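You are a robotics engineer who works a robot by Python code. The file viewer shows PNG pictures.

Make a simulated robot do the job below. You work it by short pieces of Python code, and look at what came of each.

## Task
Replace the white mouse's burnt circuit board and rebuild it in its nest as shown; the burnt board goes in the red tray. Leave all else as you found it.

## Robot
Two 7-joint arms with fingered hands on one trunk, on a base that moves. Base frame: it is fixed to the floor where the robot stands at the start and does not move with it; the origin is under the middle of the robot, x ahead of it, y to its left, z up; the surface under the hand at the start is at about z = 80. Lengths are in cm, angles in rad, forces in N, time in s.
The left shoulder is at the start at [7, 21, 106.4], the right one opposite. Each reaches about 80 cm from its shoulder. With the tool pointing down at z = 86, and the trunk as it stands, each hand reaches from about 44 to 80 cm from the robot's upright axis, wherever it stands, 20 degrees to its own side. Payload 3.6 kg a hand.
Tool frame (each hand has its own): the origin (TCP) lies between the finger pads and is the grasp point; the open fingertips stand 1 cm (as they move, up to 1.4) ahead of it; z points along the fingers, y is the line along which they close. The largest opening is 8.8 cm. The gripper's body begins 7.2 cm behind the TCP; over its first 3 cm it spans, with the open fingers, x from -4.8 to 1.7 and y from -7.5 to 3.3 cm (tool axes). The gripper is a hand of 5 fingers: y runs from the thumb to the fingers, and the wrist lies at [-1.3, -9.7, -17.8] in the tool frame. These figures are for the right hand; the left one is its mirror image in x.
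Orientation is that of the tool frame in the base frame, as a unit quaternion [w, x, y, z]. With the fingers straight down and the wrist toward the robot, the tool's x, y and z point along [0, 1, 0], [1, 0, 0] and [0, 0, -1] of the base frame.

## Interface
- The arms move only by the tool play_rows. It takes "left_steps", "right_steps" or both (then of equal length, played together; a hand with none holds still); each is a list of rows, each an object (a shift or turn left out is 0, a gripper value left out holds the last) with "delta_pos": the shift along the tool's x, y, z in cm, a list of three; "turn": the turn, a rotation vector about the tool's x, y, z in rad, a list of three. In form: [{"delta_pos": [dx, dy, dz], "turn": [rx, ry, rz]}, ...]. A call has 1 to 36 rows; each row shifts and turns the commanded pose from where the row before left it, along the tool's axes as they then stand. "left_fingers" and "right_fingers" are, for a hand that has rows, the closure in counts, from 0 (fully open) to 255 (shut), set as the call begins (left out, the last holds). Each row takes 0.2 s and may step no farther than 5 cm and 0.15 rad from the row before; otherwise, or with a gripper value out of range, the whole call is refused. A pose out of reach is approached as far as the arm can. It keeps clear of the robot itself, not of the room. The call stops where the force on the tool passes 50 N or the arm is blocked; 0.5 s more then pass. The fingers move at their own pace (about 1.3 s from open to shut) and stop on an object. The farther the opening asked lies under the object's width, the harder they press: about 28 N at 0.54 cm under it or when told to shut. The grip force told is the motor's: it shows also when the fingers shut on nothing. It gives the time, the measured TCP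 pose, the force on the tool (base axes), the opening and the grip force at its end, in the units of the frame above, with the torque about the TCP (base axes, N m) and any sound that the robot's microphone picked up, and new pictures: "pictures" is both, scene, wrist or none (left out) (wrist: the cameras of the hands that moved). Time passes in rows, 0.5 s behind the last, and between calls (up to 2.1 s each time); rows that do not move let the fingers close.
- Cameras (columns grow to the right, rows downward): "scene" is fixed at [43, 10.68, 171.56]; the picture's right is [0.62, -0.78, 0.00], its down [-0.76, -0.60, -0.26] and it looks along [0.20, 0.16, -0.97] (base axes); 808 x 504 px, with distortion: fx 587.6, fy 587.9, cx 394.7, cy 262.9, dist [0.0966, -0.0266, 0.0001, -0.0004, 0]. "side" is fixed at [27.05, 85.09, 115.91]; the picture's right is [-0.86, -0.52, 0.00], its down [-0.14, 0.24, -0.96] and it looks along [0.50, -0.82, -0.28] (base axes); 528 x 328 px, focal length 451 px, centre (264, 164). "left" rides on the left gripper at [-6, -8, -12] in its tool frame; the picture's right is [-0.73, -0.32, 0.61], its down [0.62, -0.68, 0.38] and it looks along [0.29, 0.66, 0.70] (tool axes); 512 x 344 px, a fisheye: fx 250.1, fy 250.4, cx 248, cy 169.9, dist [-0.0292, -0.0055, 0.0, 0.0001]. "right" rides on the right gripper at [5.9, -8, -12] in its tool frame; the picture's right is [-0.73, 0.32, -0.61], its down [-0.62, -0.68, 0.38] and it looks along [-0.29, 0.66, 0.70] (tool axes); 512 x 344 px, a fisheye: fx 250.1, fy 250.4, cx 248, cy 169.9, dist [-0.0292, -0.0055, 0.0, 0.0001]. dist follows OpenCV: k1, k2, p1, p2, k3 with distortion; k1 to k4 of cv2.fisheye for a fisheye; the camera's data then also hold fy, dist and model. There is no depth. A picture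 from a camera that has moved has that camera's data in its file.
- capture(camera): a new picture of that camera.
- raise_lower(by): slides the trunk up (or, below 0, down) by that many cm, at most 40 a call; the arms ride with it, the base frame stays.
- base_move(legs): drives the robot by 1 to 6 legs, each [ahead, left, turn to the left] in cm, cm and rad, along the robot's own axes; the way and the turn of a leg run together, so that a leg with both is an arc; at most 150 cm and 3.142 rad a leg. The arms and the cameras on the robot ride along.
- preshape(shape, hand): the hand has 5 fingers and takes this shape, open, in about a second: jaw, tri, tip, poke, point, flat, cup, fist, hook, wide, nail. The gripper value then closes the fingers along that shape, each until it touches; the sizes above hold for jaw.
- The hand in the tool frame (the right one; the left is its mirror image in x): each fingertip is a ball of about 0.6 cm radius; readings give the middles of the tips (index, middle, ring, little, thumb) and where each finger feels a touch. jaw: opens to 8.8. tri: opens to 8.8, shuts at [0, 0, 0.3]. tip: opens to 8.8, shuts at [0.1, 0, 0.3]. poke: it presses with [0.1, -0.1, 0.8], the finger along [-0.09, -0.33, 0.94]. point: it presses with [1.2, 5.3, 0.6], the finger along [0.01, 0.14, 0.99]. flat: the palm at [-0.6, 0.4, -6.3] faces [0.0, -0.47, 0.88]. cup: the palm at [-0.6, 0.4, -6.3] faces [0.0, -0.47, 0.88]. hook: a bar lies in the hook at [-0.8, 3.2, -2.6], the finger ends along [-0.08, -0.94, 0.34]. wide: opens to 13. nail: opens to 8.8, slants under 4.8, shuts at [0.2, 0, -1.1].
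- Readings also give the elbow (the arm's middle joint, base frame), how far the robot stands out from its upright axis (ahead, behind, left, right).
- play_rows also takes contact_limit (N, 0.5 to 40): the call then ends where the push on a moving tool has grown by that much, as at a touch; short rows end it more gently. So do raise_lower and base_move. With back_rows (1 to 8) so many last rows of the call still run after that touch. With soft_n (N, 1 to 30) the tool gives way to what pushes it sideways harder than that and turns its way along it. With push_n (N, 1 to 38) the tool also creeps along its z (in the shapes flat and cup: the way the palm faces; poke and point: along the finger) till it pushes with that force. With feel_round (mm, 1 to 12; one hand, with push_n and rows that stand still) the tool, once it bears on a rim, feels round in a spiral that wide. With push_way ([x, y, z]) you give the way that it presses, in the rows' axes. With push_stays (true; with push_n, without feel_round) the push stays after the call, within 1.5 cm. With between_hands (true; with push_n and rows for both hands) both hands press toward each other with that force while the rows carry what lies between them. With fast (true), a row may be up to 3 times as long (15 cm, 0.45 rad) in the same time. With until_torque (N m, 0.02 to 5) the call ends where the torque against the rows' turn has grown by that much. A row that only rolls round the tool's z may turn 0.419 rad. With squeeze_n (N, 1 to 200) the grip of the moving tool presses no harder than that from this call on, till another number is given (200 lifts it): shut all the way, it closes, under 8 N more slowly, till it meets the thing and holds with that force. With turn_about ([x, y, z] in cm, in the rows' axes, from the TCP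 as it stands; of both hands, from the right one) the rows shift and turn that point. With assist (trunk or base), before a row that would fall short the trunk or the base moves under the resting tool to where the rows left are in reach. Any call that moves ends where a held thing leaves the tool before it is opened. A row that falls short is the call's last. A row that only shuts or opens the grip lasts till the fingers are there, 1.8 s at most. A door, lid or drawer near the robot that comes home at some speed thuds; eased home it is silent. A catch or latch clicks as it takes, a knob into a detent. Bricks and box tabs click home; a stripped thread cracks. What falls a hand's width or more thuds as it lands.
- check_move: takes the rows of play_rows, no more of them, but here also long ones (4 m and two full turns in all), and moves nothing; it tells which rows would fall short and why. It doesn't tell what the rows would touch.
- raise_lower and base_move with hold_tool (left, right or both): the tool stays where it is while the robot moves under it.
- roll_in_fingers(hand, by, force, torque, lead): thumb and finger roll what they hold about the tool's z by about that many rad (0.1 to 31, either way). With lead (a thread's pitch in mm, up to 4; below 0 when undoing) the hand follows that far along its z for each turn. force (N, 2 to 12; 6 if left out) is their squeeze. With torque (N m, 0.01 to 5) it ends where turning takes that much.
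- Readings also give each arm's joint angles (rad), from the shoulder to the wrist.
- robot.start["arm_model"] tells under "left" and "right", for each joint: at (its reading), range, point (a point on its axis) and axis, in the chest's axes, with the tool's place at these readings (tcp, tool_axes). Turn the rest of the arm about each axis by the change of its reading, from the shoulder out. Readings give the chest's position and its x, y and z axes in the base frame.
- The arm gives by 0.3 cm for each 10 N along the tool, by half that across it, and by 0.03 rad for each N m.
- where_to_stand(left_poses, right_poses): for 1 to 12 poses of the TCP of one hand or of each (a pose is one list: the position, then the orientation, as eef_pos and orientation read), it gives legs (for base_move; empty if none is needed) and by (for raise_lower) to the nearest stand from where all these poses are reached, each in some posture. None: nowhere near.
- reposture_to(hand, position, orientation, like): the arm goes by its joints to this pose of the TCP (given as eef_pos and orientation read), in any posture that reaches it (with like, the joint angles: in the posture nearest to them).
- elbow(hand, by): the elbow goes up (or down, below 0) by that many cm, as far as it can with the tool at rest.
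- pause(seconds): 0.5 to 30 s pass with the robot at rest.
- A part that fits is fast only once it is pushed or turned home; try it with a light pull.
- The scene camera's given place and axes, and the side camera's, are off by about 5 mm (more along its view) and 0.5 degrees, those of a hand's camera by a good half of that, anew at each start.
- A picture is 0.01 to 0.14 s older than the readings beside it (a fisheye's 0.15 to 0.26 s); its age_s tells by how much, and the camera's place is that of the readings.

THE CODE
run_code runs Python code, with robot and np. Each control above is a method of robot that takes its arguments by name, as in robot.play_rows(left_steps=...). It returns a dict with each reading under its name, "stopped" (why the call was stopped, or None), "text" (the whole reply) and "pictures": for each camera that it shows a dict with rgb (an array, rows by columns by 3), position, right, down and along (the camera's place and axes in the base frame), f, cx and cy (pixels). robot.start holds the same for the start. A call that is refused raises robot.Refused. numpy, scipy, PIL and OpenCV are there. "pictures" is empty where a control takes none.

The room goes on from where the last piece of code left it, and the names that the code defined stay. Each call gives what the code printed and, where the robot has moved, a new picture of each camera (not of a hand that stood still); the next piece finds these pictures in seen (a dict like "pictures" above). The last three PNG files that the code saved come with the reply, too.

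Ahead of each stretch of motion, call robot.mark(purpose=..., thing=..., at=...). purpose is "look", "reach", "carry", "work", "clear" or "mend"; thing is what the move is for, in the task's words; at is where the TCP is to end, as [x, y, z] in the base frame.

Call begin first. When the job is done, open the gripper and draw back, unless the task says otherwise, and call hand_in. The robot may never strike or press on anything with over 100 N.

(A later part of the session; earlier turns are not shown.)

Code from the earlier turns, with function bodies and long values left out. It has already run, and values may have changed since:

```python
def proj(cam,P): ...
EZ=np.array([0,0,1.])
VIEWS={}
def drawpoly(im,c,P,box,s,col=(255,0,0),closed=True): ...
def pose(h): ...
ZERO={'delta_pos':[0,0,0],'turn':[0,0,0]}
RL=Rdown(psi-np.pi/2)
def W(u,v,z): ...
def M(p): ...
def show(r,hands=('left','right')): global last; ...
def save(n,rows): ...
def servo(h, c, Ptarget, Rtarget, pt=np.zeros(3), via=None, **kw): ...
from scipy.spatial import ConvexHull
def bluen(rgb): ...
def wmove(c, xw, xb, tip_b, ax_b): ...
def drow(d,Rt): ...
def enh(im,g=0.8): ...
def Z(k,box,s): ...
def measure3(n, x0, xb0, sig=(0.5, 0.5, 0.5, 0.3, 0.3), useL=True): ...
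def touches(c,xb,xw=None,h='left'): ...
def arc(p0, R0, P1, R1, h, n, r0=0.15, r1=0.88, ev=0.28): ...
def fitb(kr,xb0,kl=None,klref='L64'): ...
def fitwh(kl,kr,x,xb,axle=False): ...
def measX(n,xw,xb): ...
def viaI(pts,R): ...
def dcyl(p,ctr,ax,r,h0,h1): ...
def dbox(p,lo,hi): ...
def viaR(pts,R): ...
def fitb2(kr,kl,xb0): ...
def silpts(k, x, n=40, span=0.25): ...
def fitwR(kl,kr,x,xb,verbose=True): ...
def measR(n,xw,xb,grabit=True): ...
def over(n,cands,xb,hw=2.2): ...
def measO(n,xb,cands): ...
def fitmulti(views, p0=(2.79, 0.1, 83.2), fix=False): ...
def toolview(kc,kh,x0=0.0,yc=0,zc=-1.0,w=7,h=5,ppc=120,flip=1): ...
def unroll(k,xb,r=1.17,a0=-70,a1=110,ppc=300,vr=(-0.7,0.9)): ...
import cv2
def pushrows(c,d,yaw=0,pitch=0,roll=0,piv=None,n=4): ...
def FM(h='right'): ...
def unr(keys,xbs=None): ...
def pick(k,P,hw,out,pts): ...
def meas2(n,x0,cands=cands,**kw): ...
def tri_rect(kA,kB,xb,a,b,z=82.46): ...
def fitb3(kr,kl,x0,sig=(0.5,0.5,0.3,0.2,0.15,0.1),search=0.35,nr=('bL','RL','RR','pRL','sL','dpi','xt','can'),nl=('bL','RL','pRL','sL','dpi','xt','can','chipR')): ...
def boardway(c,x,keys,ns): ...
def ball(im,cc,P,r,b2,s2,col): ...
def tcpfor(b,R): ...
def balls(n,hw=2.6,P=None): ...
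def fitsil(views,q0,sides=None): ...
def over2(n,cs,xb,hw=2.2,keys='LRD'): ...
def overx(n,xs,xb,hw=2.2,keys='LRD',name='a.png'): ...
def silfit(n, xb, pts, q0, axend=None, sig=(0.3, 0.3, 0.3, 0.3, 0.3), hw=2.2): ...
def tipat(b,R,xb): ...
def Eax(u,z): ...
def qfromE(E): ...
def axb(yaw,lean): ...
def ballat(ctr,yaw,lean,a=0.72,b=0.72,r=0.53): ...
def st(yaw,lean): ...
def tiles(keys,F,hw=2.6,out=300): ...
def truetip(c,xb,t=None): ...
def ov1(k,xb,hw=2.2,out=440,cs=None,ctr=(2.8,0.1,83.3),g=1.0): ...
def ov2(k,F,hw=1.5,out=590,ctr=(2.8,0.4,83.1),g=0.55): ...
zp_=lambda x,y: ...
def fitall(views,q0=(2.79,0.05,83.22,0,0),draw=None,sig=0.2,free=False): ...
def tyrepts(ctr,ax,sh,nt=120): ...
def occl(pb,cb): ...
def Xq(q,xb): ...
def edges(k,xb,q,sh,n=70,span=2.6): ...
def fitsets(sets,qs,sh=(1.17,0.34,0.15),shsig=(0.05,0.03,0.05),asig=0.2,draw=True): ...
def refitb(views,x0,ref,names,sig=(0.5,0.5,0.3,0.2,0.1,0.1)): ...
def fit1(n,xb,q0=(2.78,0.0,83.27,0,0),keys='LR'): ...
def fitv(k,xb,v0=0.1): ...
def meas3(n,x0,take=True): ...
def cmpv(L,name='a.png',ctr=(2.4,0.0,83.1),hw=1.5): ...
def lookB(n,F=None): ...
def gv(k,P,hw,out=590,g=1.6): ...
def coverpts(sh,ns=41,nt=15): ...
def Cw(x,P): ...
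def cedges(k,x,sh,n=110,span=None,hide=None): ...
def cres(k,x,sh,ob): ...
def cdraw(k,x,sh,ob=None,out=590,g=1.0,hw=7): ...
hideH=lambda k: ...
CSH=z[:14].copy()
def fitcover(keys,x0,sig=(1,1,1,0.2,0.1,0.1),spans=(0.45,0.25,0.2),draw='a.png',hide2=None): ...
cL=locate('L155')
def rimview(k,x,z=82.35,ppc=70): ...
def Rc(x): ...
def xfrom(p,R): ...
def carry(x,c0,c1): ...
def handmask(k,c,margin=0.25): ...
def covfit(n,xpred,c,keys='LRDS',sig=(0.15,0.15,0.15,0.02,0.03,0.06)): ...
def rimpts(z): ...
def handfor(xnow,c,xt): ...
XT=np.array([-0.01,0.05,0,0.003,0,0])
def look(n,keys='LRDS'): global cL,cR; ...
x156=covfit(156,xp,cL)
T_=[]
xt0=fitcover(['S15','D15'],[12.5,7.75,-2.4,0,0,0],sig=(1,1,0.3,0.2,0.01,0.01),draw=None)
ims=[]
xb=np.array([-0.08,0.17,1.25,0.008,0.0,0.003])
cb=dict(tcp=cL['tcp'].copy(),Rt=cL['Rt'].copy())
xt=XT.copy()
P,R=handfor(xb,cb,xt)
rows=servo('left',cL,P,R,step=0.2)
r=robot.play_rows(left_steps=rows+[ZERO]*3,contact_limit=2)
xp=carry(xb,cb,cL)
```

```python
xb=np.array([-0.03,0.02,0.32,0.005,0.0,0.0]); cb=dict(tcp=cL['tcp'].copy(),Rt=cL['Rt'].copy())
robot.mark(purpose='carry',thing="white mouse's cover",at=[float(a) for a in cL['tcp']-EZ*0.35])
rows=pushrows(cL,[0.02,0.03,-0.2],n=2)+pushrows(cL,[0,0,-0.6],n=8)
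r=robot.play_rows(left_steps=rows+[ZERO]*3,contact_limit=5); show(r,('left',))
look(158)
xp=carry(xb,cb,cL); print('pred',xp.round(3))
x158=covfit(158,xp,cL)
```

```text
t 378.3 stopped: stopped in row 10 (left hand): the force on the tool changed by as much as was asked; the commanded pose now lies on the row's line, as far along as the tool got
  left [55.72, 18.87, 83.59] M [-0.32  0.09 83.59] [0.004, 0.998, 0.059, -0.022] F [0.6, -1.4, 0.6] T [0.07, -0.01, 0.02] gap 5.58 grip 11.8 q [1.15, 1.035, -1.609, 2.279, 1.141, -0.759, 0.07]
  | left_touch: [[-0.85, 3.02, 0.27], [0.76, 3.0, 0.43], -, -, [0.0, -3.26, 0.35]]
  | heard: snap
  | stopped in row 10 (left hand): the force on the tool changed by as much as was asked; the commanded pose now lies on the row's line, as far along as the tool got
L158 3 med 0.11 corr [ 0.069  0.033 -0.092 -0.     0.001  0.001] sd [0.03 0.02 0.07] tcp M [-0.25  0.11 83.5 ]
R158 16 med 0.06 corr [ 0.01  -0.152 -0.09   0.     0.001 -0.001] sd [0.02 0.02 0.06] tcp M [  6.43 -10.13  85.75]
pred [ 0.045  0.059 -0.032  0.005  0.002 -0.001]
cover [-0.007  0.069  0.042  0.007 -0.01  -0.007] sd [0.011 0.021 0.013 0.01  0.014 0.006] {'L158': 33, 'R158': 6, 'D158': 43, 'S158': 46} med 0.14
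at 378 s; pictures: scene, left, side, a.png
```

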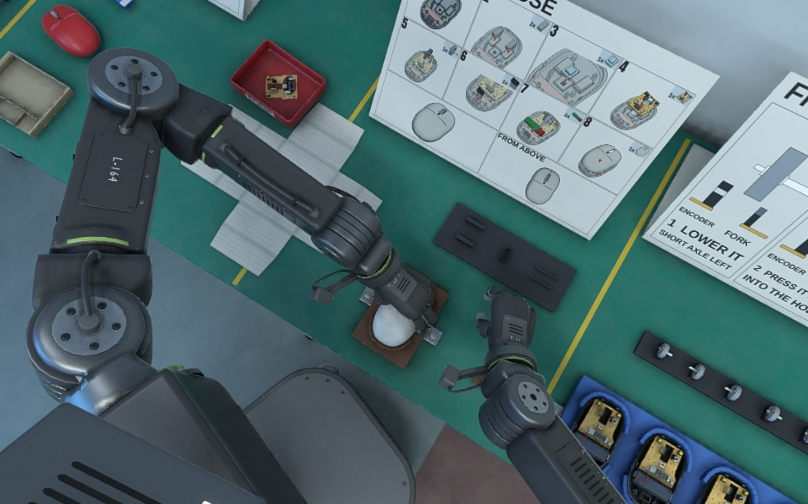

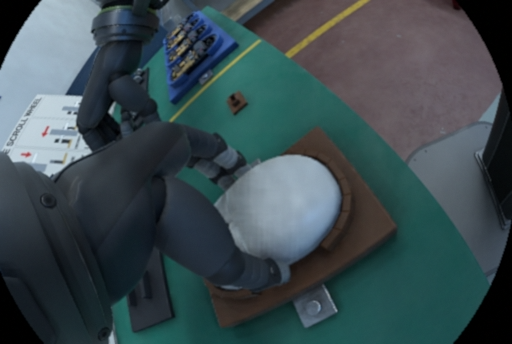

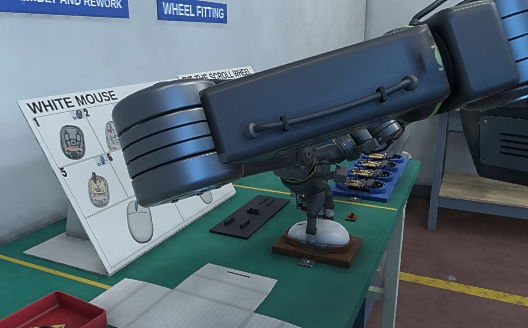

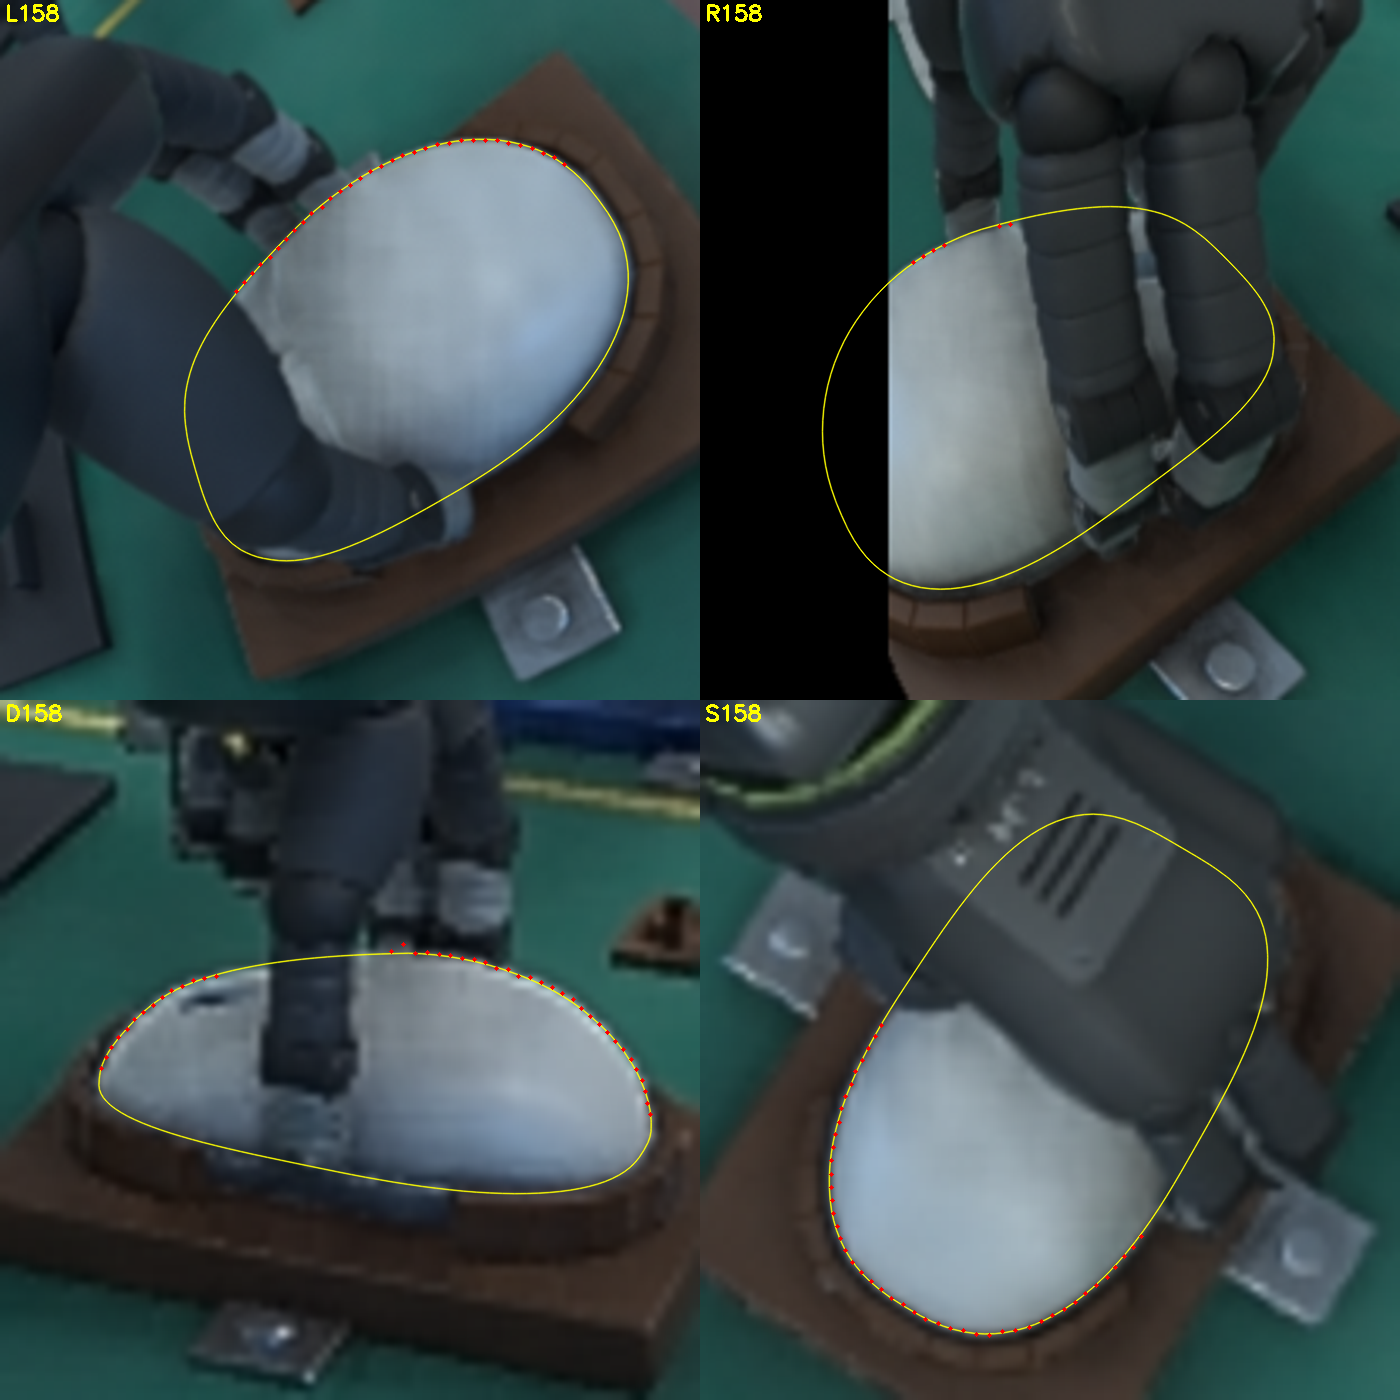

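```python
robot.mark(purpose='work',thing="white mouse's cover",at=[float(a) for a in cL['tcp']-EZ*0.1])
rows=pushrows(cL,[0,0,-0.8],n=8)
r=robot.play_rows(left_steps=rows+[ZERO]*3,contact_limit=12); show(r,('left',))
look(159)
x159=covfit(159,x158,cL)
```

```text
t 380.4 stopped: stopped in row 8 (left hand): the force on the tool changed by as much as was asked; the commanded pose now lies on the row's line, as far along as the tool got
  left [55.7, 18.82, 83.57] M [-0.35  0.04 83.57] [0.003, 0.998, 0.059, -0.022] F [0.5, 1.1, 2.9] T [0.12, 0.04, -0.02] gap 5.81 grip 11.3 q [1.148, 1.031, -1.607, 2.279, 1.141, -0.763, 0.072]
  | left_touch: [[-0.79, 3.03, 0.32], [0.79, 3.05, 0.42], -, -, [0.07, -3.34, 0.35]]
  | stopped in row 8 (left hand): the force on the tool changed by as much as was asked; the commanded pose now lies on the row's line, as far along as the tool got
L159 3 med 0.11 corr [ 0.072  0.018 -0.105 -0.     0.001  0.   ] sd [0.03 0.02 0.07] tcp M [-0.27  0.05 83.47]
R159 16 med 0.06 corr [ 0.006 -0.146 -0.103  0.     0.001 -0.001] sd [0.02 0.02 0.06] tcp M [  6.44 -10.11  85.73]
cover [-0.014  0.072  0.035  0.012 -0.003 -0.01 ] sd [0.011 0.021 0.013 0.01  0.013 0.006] {'L159': 33, 'R159': 4, 'D159': 42, 'S159': 46} med 0.12
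at 380 s; pictures: scene, side, a.png
```

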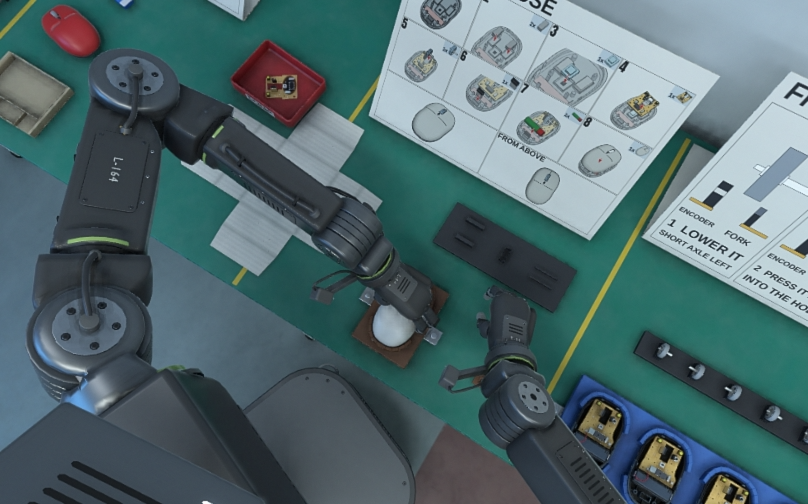

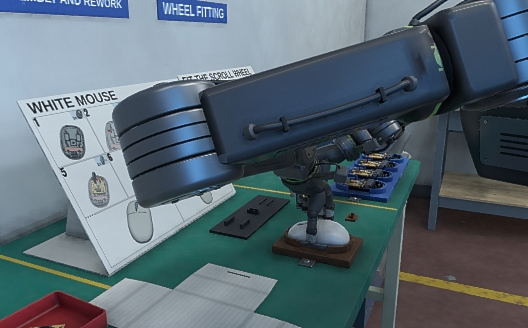

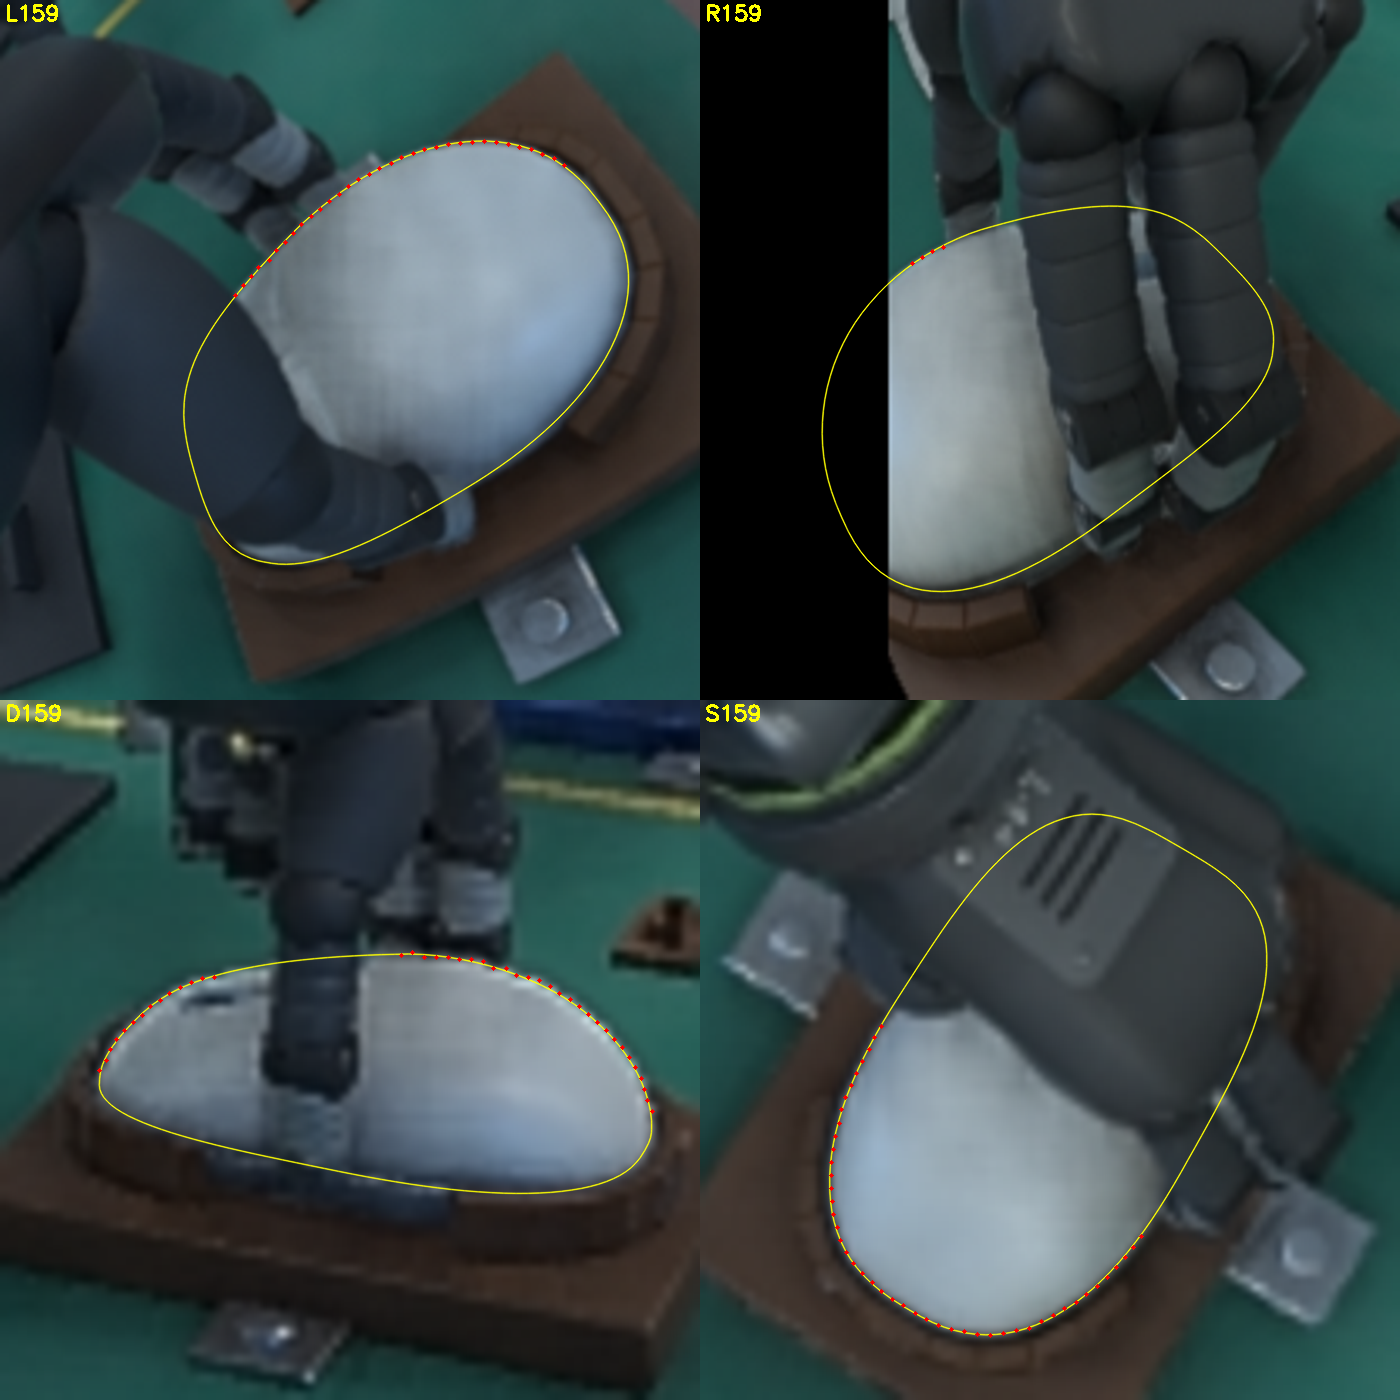

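```python
robot.mark(purpose='work',thing="white mouse's cover",at=[float(a) for a in cL['tcp']+EZ*0.45])
rows=pushrows(cL,[0,0,0.6],n=4)
r=robot.play_rows(left_steps=rows+[ZERO]*3,contact_limit=8); show(r,('left',))
look(160)
x160=covfit(160,x159+np.array([0,0,cL['tcp'][2]-83.47,0,0,0]),cL)
ims=[]
for k in ('D159','D160','D157'):
    cc,b2,s2,im=gv(k,W(-0.3,1.5,83.0),7,1200,0.7); ims.append(im[350:870])
save('b.png',ims)
```

```text
t 382.0 stopped: None
  left [55.67, 18.89, 83.87] M [-0.37  0.11 83.87] [0.005, 0.998, 0.06, -0.022] F [0.9, 0.0, -1.2] T [0.0, 0.01, 0.01] gap 5.75 grip 11.5 q [1.152, 1.038, -1.602, 2.288, 1.15, -0.766, 0.07]
  | left_mean force: [0.05, -0.72, -1.18]
  | left_touch: [[-0.68, 2.96, 0.43], [0.63, 3.09, 0.43], -, -, [-0.14, -3.28, 0.3]]
  | right_mean force: [-0.02, 0.43, 0.15]
L160 3 med 0.08 corr [ 0.062  0.    -0.001 -0.    -0.    -0.002] sd [0.02 0.02 0.07] tcp M [-0.31  0.11 83.87]
R160 16 med 0.07 corr [-0.001 -0.125 -0.069  0.     0.001 -0.001] sd [0.02 0.02 0.06] tcp M [  6.42 -10.1   85.78]
cover [-0.082  0.09   0.369  0.033 -0.016 -0.005] sd [0.01  0.031 0.015 0.014 0.016 0.006] {'L160': 34, 'R160': 6, 'D160': 44, 'S160': 45} med 0.12
at 382 s; pictures: scene, left, side, a.png, b.png
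```

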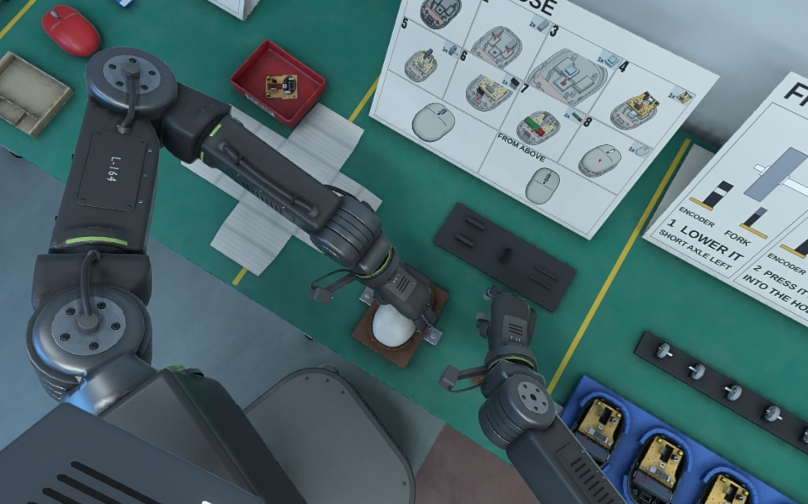

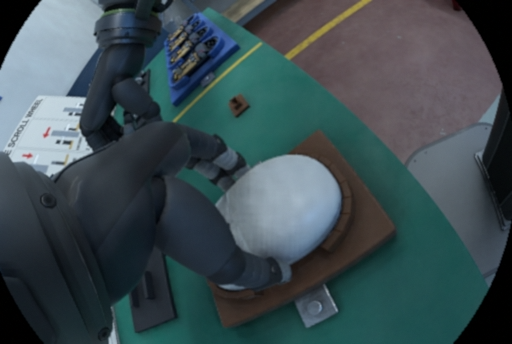

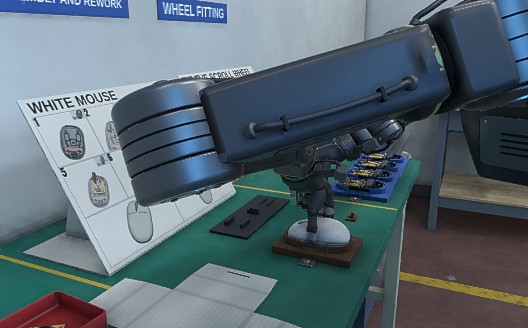

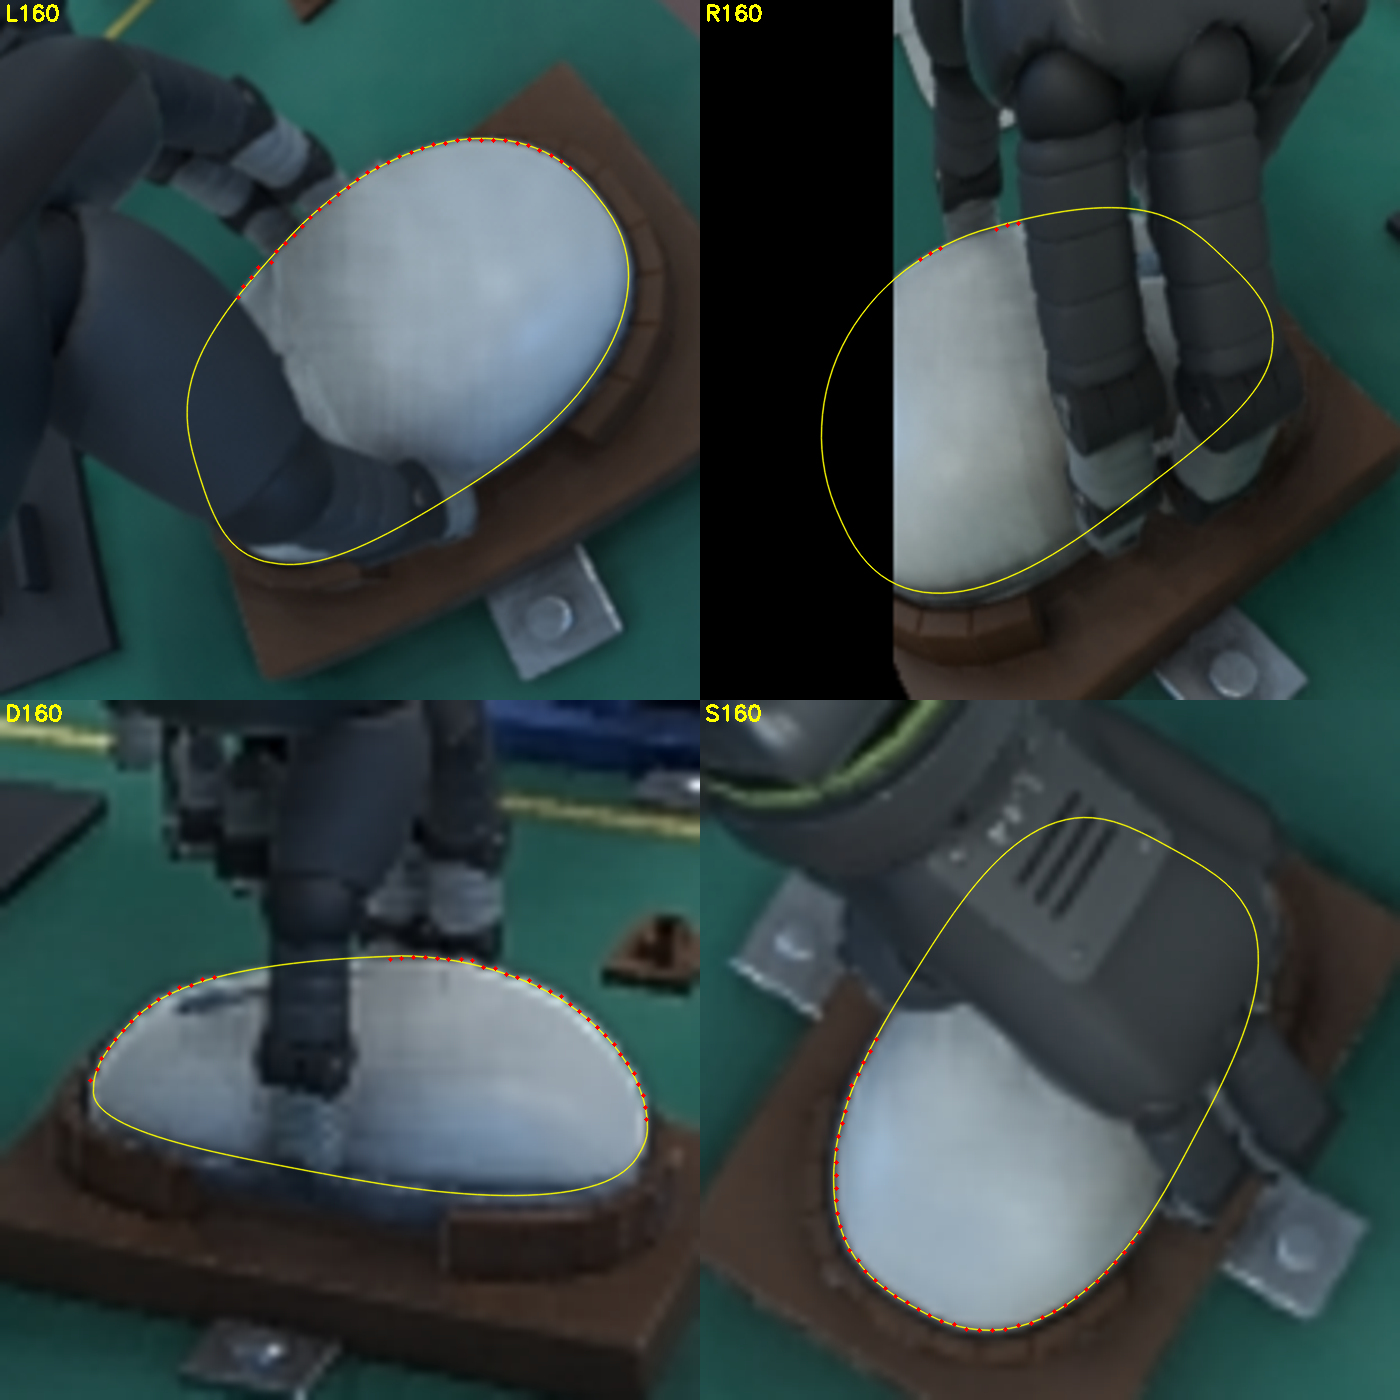

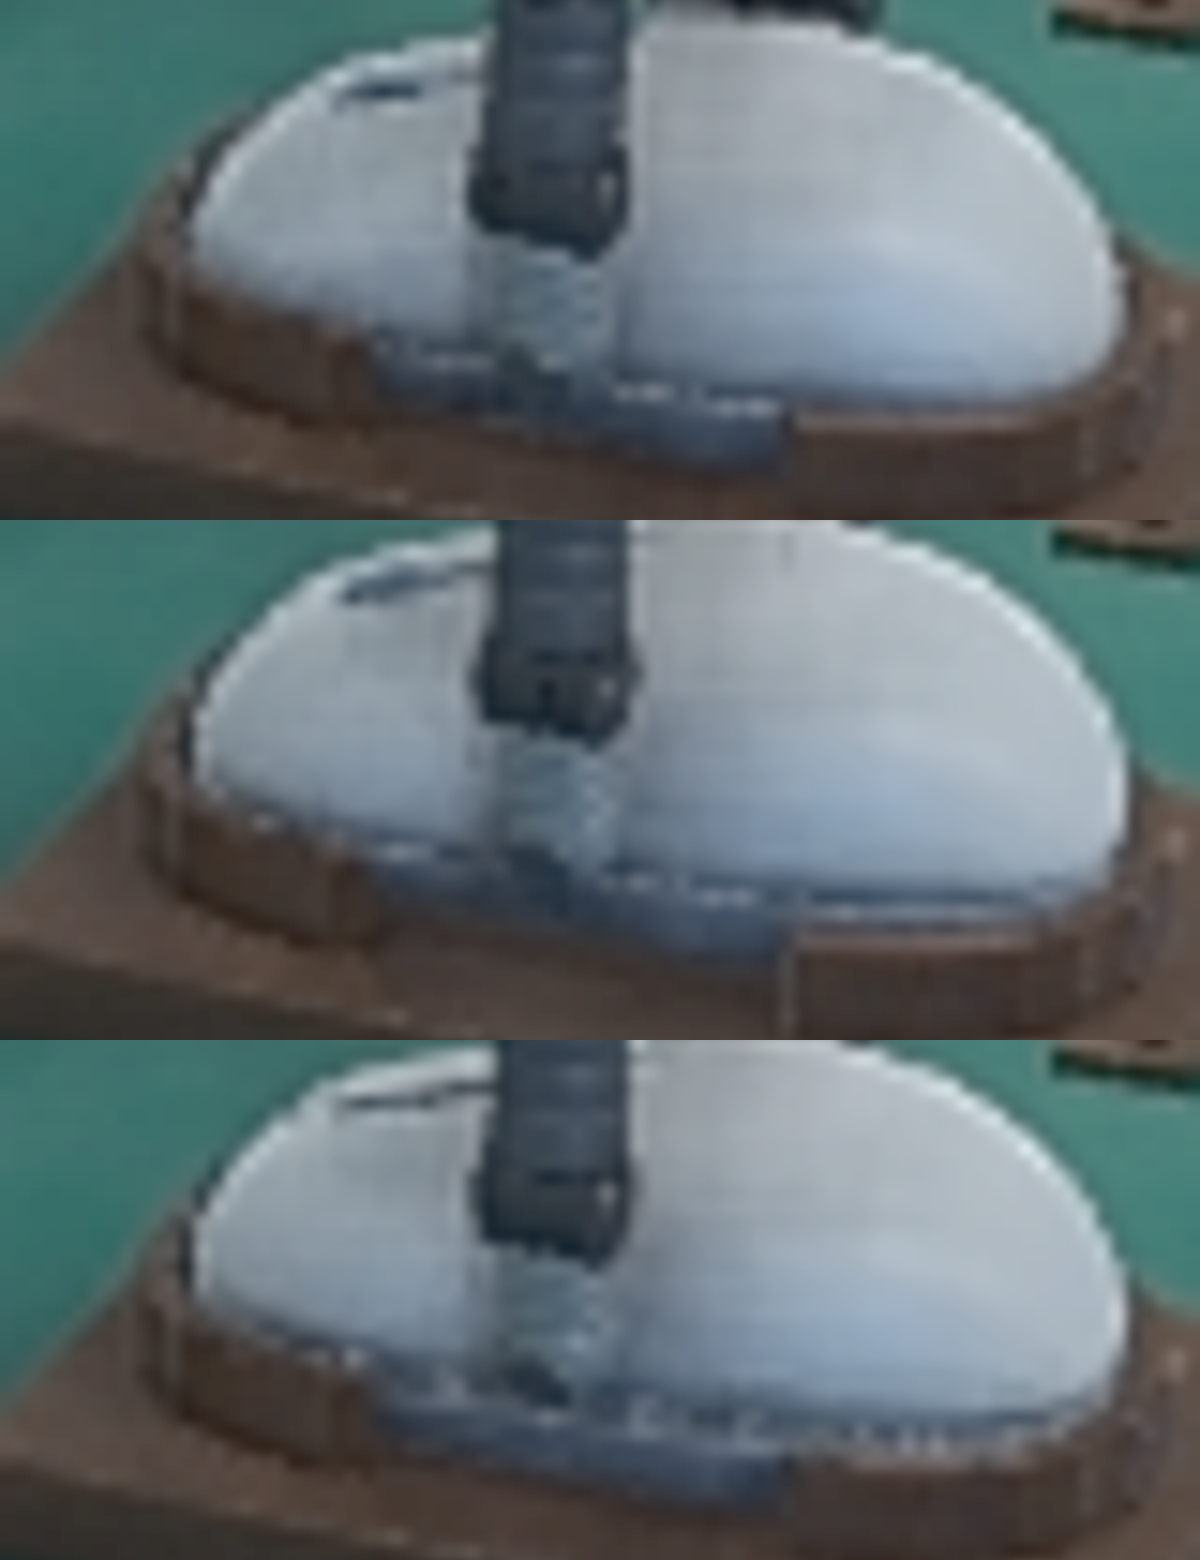

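```python
ims=[]
for k in ('D0','D159','D4','D160'):
    cc,b2,s2,im=gv(k,W(-0.3,1.5,83.0),7,1200,0.7); ims.append(im[480:880])
save('b.png',ims)
print([k for k in VIEWS if k[0]=='R'][:16])
T_=[gv(k,W(-2.5,-3,82.4),4,700,0.7)[3] for k in ('R5','R159','R160','R157')]
save('a.png',[T_[:2],T_[2:]])
```

```text
['R0', 'R1', 'R5', 'R6', 'R7', 'R8', 'R9', 'R10', 'R11', 'R12', 'R13', 'R15', 'R16', 'R17', 'R18', 'R34']
at 382 s; pictures: b.png, a.png
```

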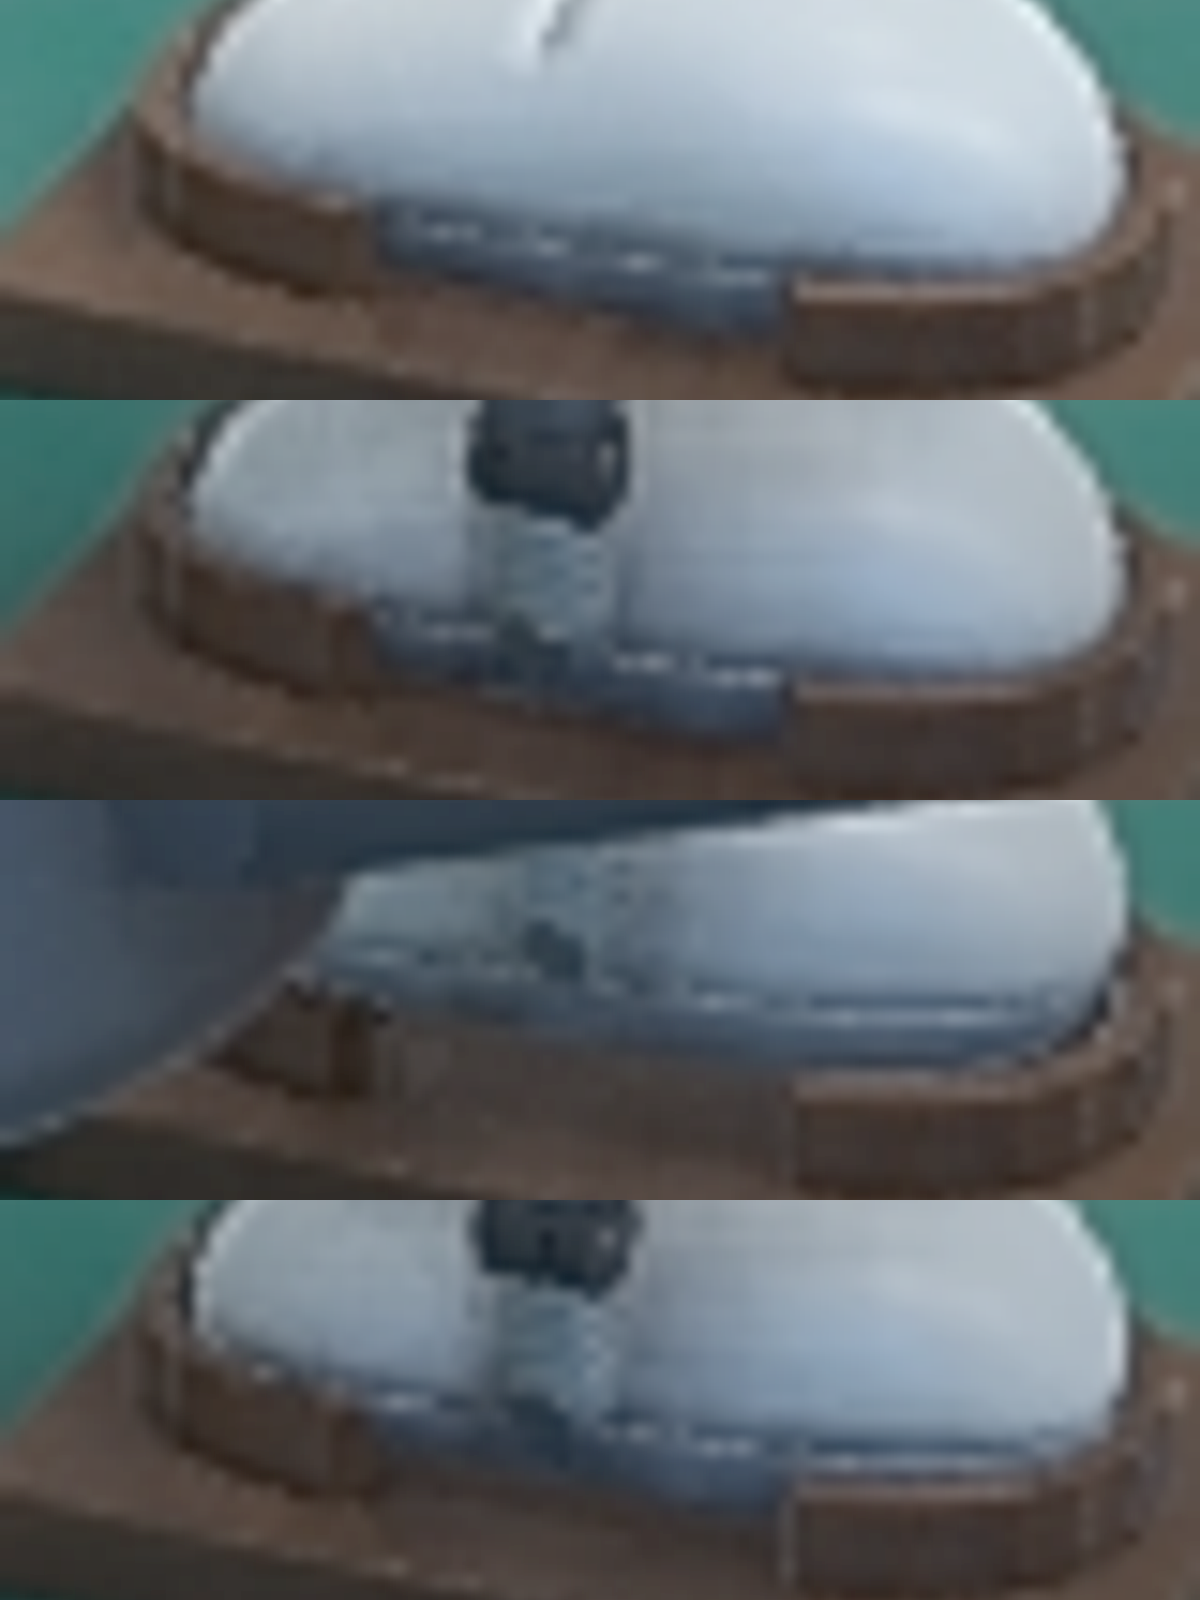

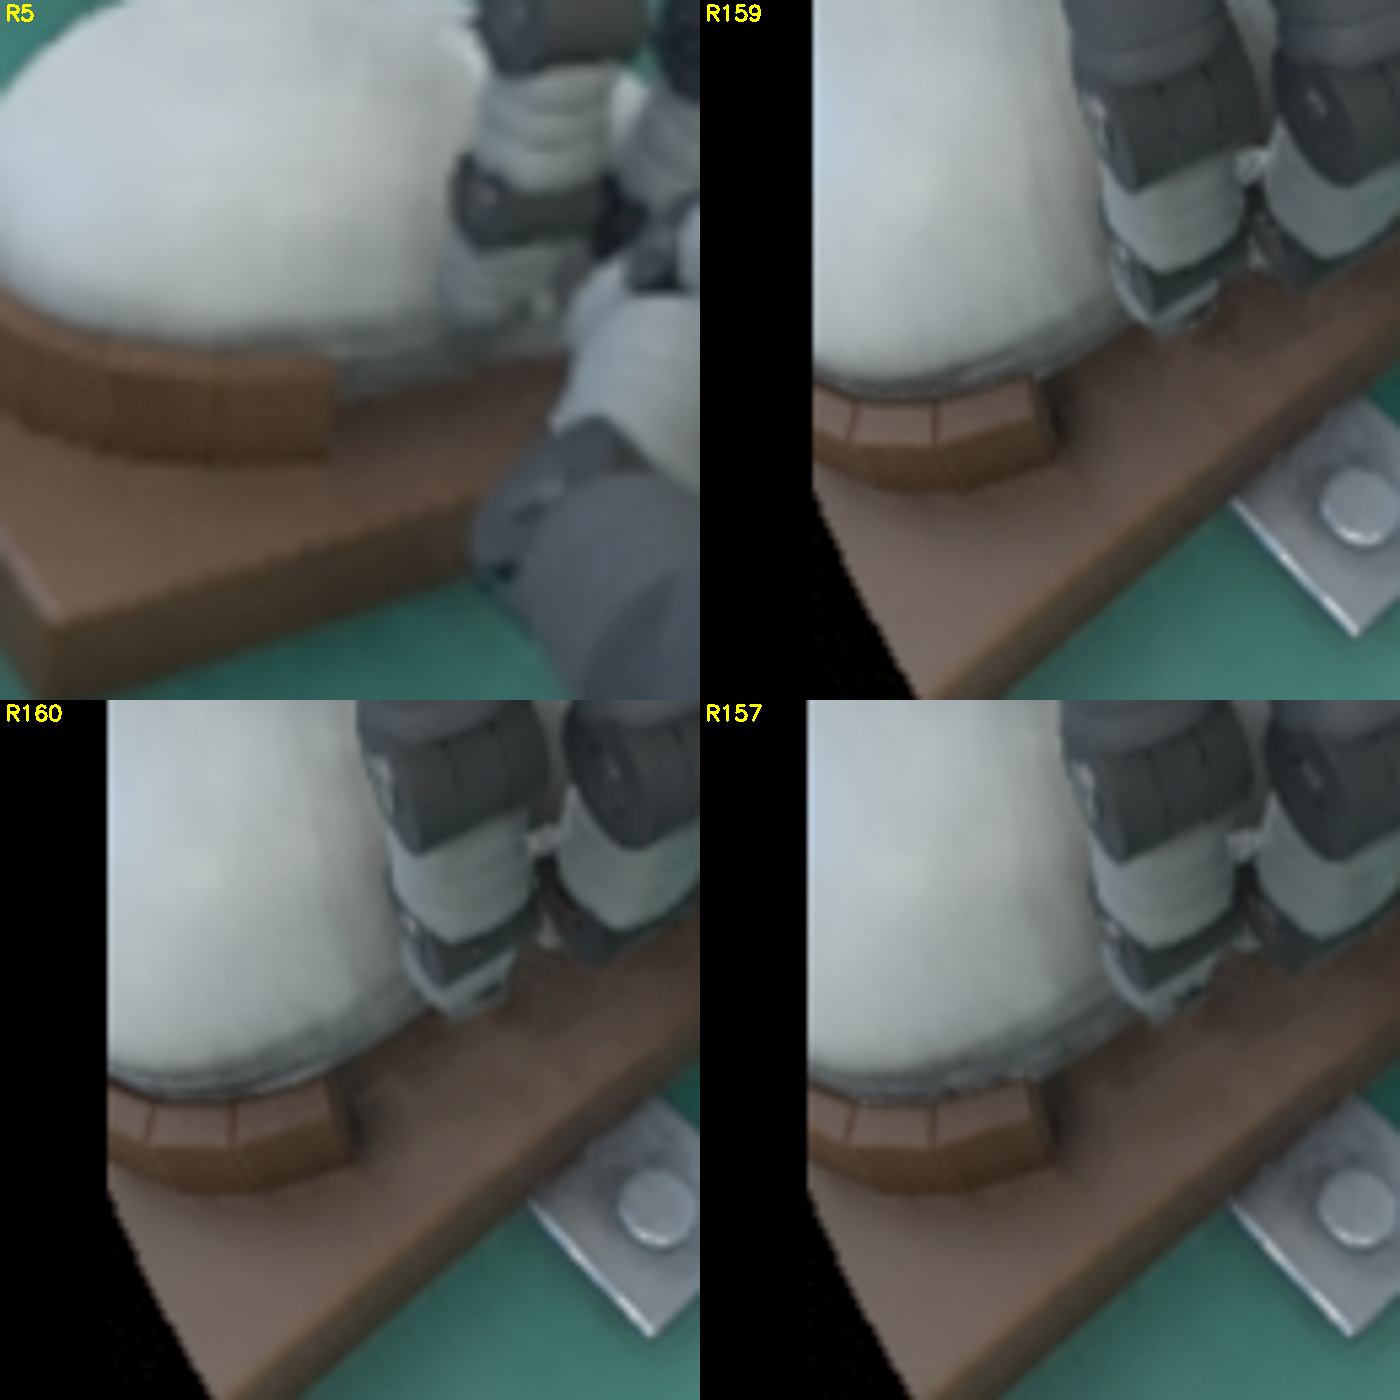

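```python
robot.mark(purpose='carry',thing="white mouse",at=[float(a) for a in cL['tcp']-EZ*0.4])
rows=pushrows(cL,[0.03,-0.02,-0.3],n=2)+pushrows(cL,[0,0,-0.6],n=6)
r=robot.play_rows(left_steps=rows+[ZERO]*2,contact_limit=6); show(r,('left',))
look(161)
x161=covfit(161,x159,cL)
print(RL.round(2)); print(pose('right'))
```

```text
t 384.1 stopped: stopped in row 8 (left hand): the force on the tool changed by as much as was asked; the commanded pose now lies on the row's line, as far along as the tool got
  left [55.81, 18.83, 83.66] M [-0.24  0.04 83.66] [0.004, 0.998, 0.058, -0.021] F [0.8, 0.6, 1.5] T [0.02, -0.04, 0.01] gap 5.75 grip 11.1 q [1.145, 1.033, -1.604, 2.278, 1.141, -0.763, 0.068]
  | left_touch: [[-0.7, 3.0, 0.44], [0.69, 3.02, 0.44], -, -, [-0.14, -3.24, 0.28]]
  | stopped in row 8 (left hand): the force on the tool changed by as much as was asked; the commanded pose now lies on the row's line, as far along as the tool got
L161 3 med 0.09 corr [-0.015  0.005 -0.199 -0.     0.002  0.002] sd [0.03 0.02 0.07] tcp M [-0.25  0.05 83.46]
R161 16 med 0.06 corr [ 0.009 -0.124 -0.089  0.     0.001 -0.001] sd [0.02 0.02 0.06] tcp M [  6.42 -10.08  85.75]
cover [-0.008  0.061  0.017  0.019 -0.013 -0.01 ] sd [0.01  0.021 0.012 0.01  0.013 0.006] {'L161': 34, 'R161': 5, 'D161': 42, 'S161': 47} med 0.13
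[[ 0.99  0.12 -0.  ]
 [ 0.12 -0.99 -0.  ]
 [-0.    0.   -1.  ]]
(array([63.68,  9.77, 85.71]), array([[-0.38988173,  0.90491284,  0.17066044],
       [ 0.88668604,  0.31888513,  0.33481359],
       [ 0.24855605,  0.28185993, -0.92670107]]))
at 384 s; pictures: scene, left, side, a.png
```

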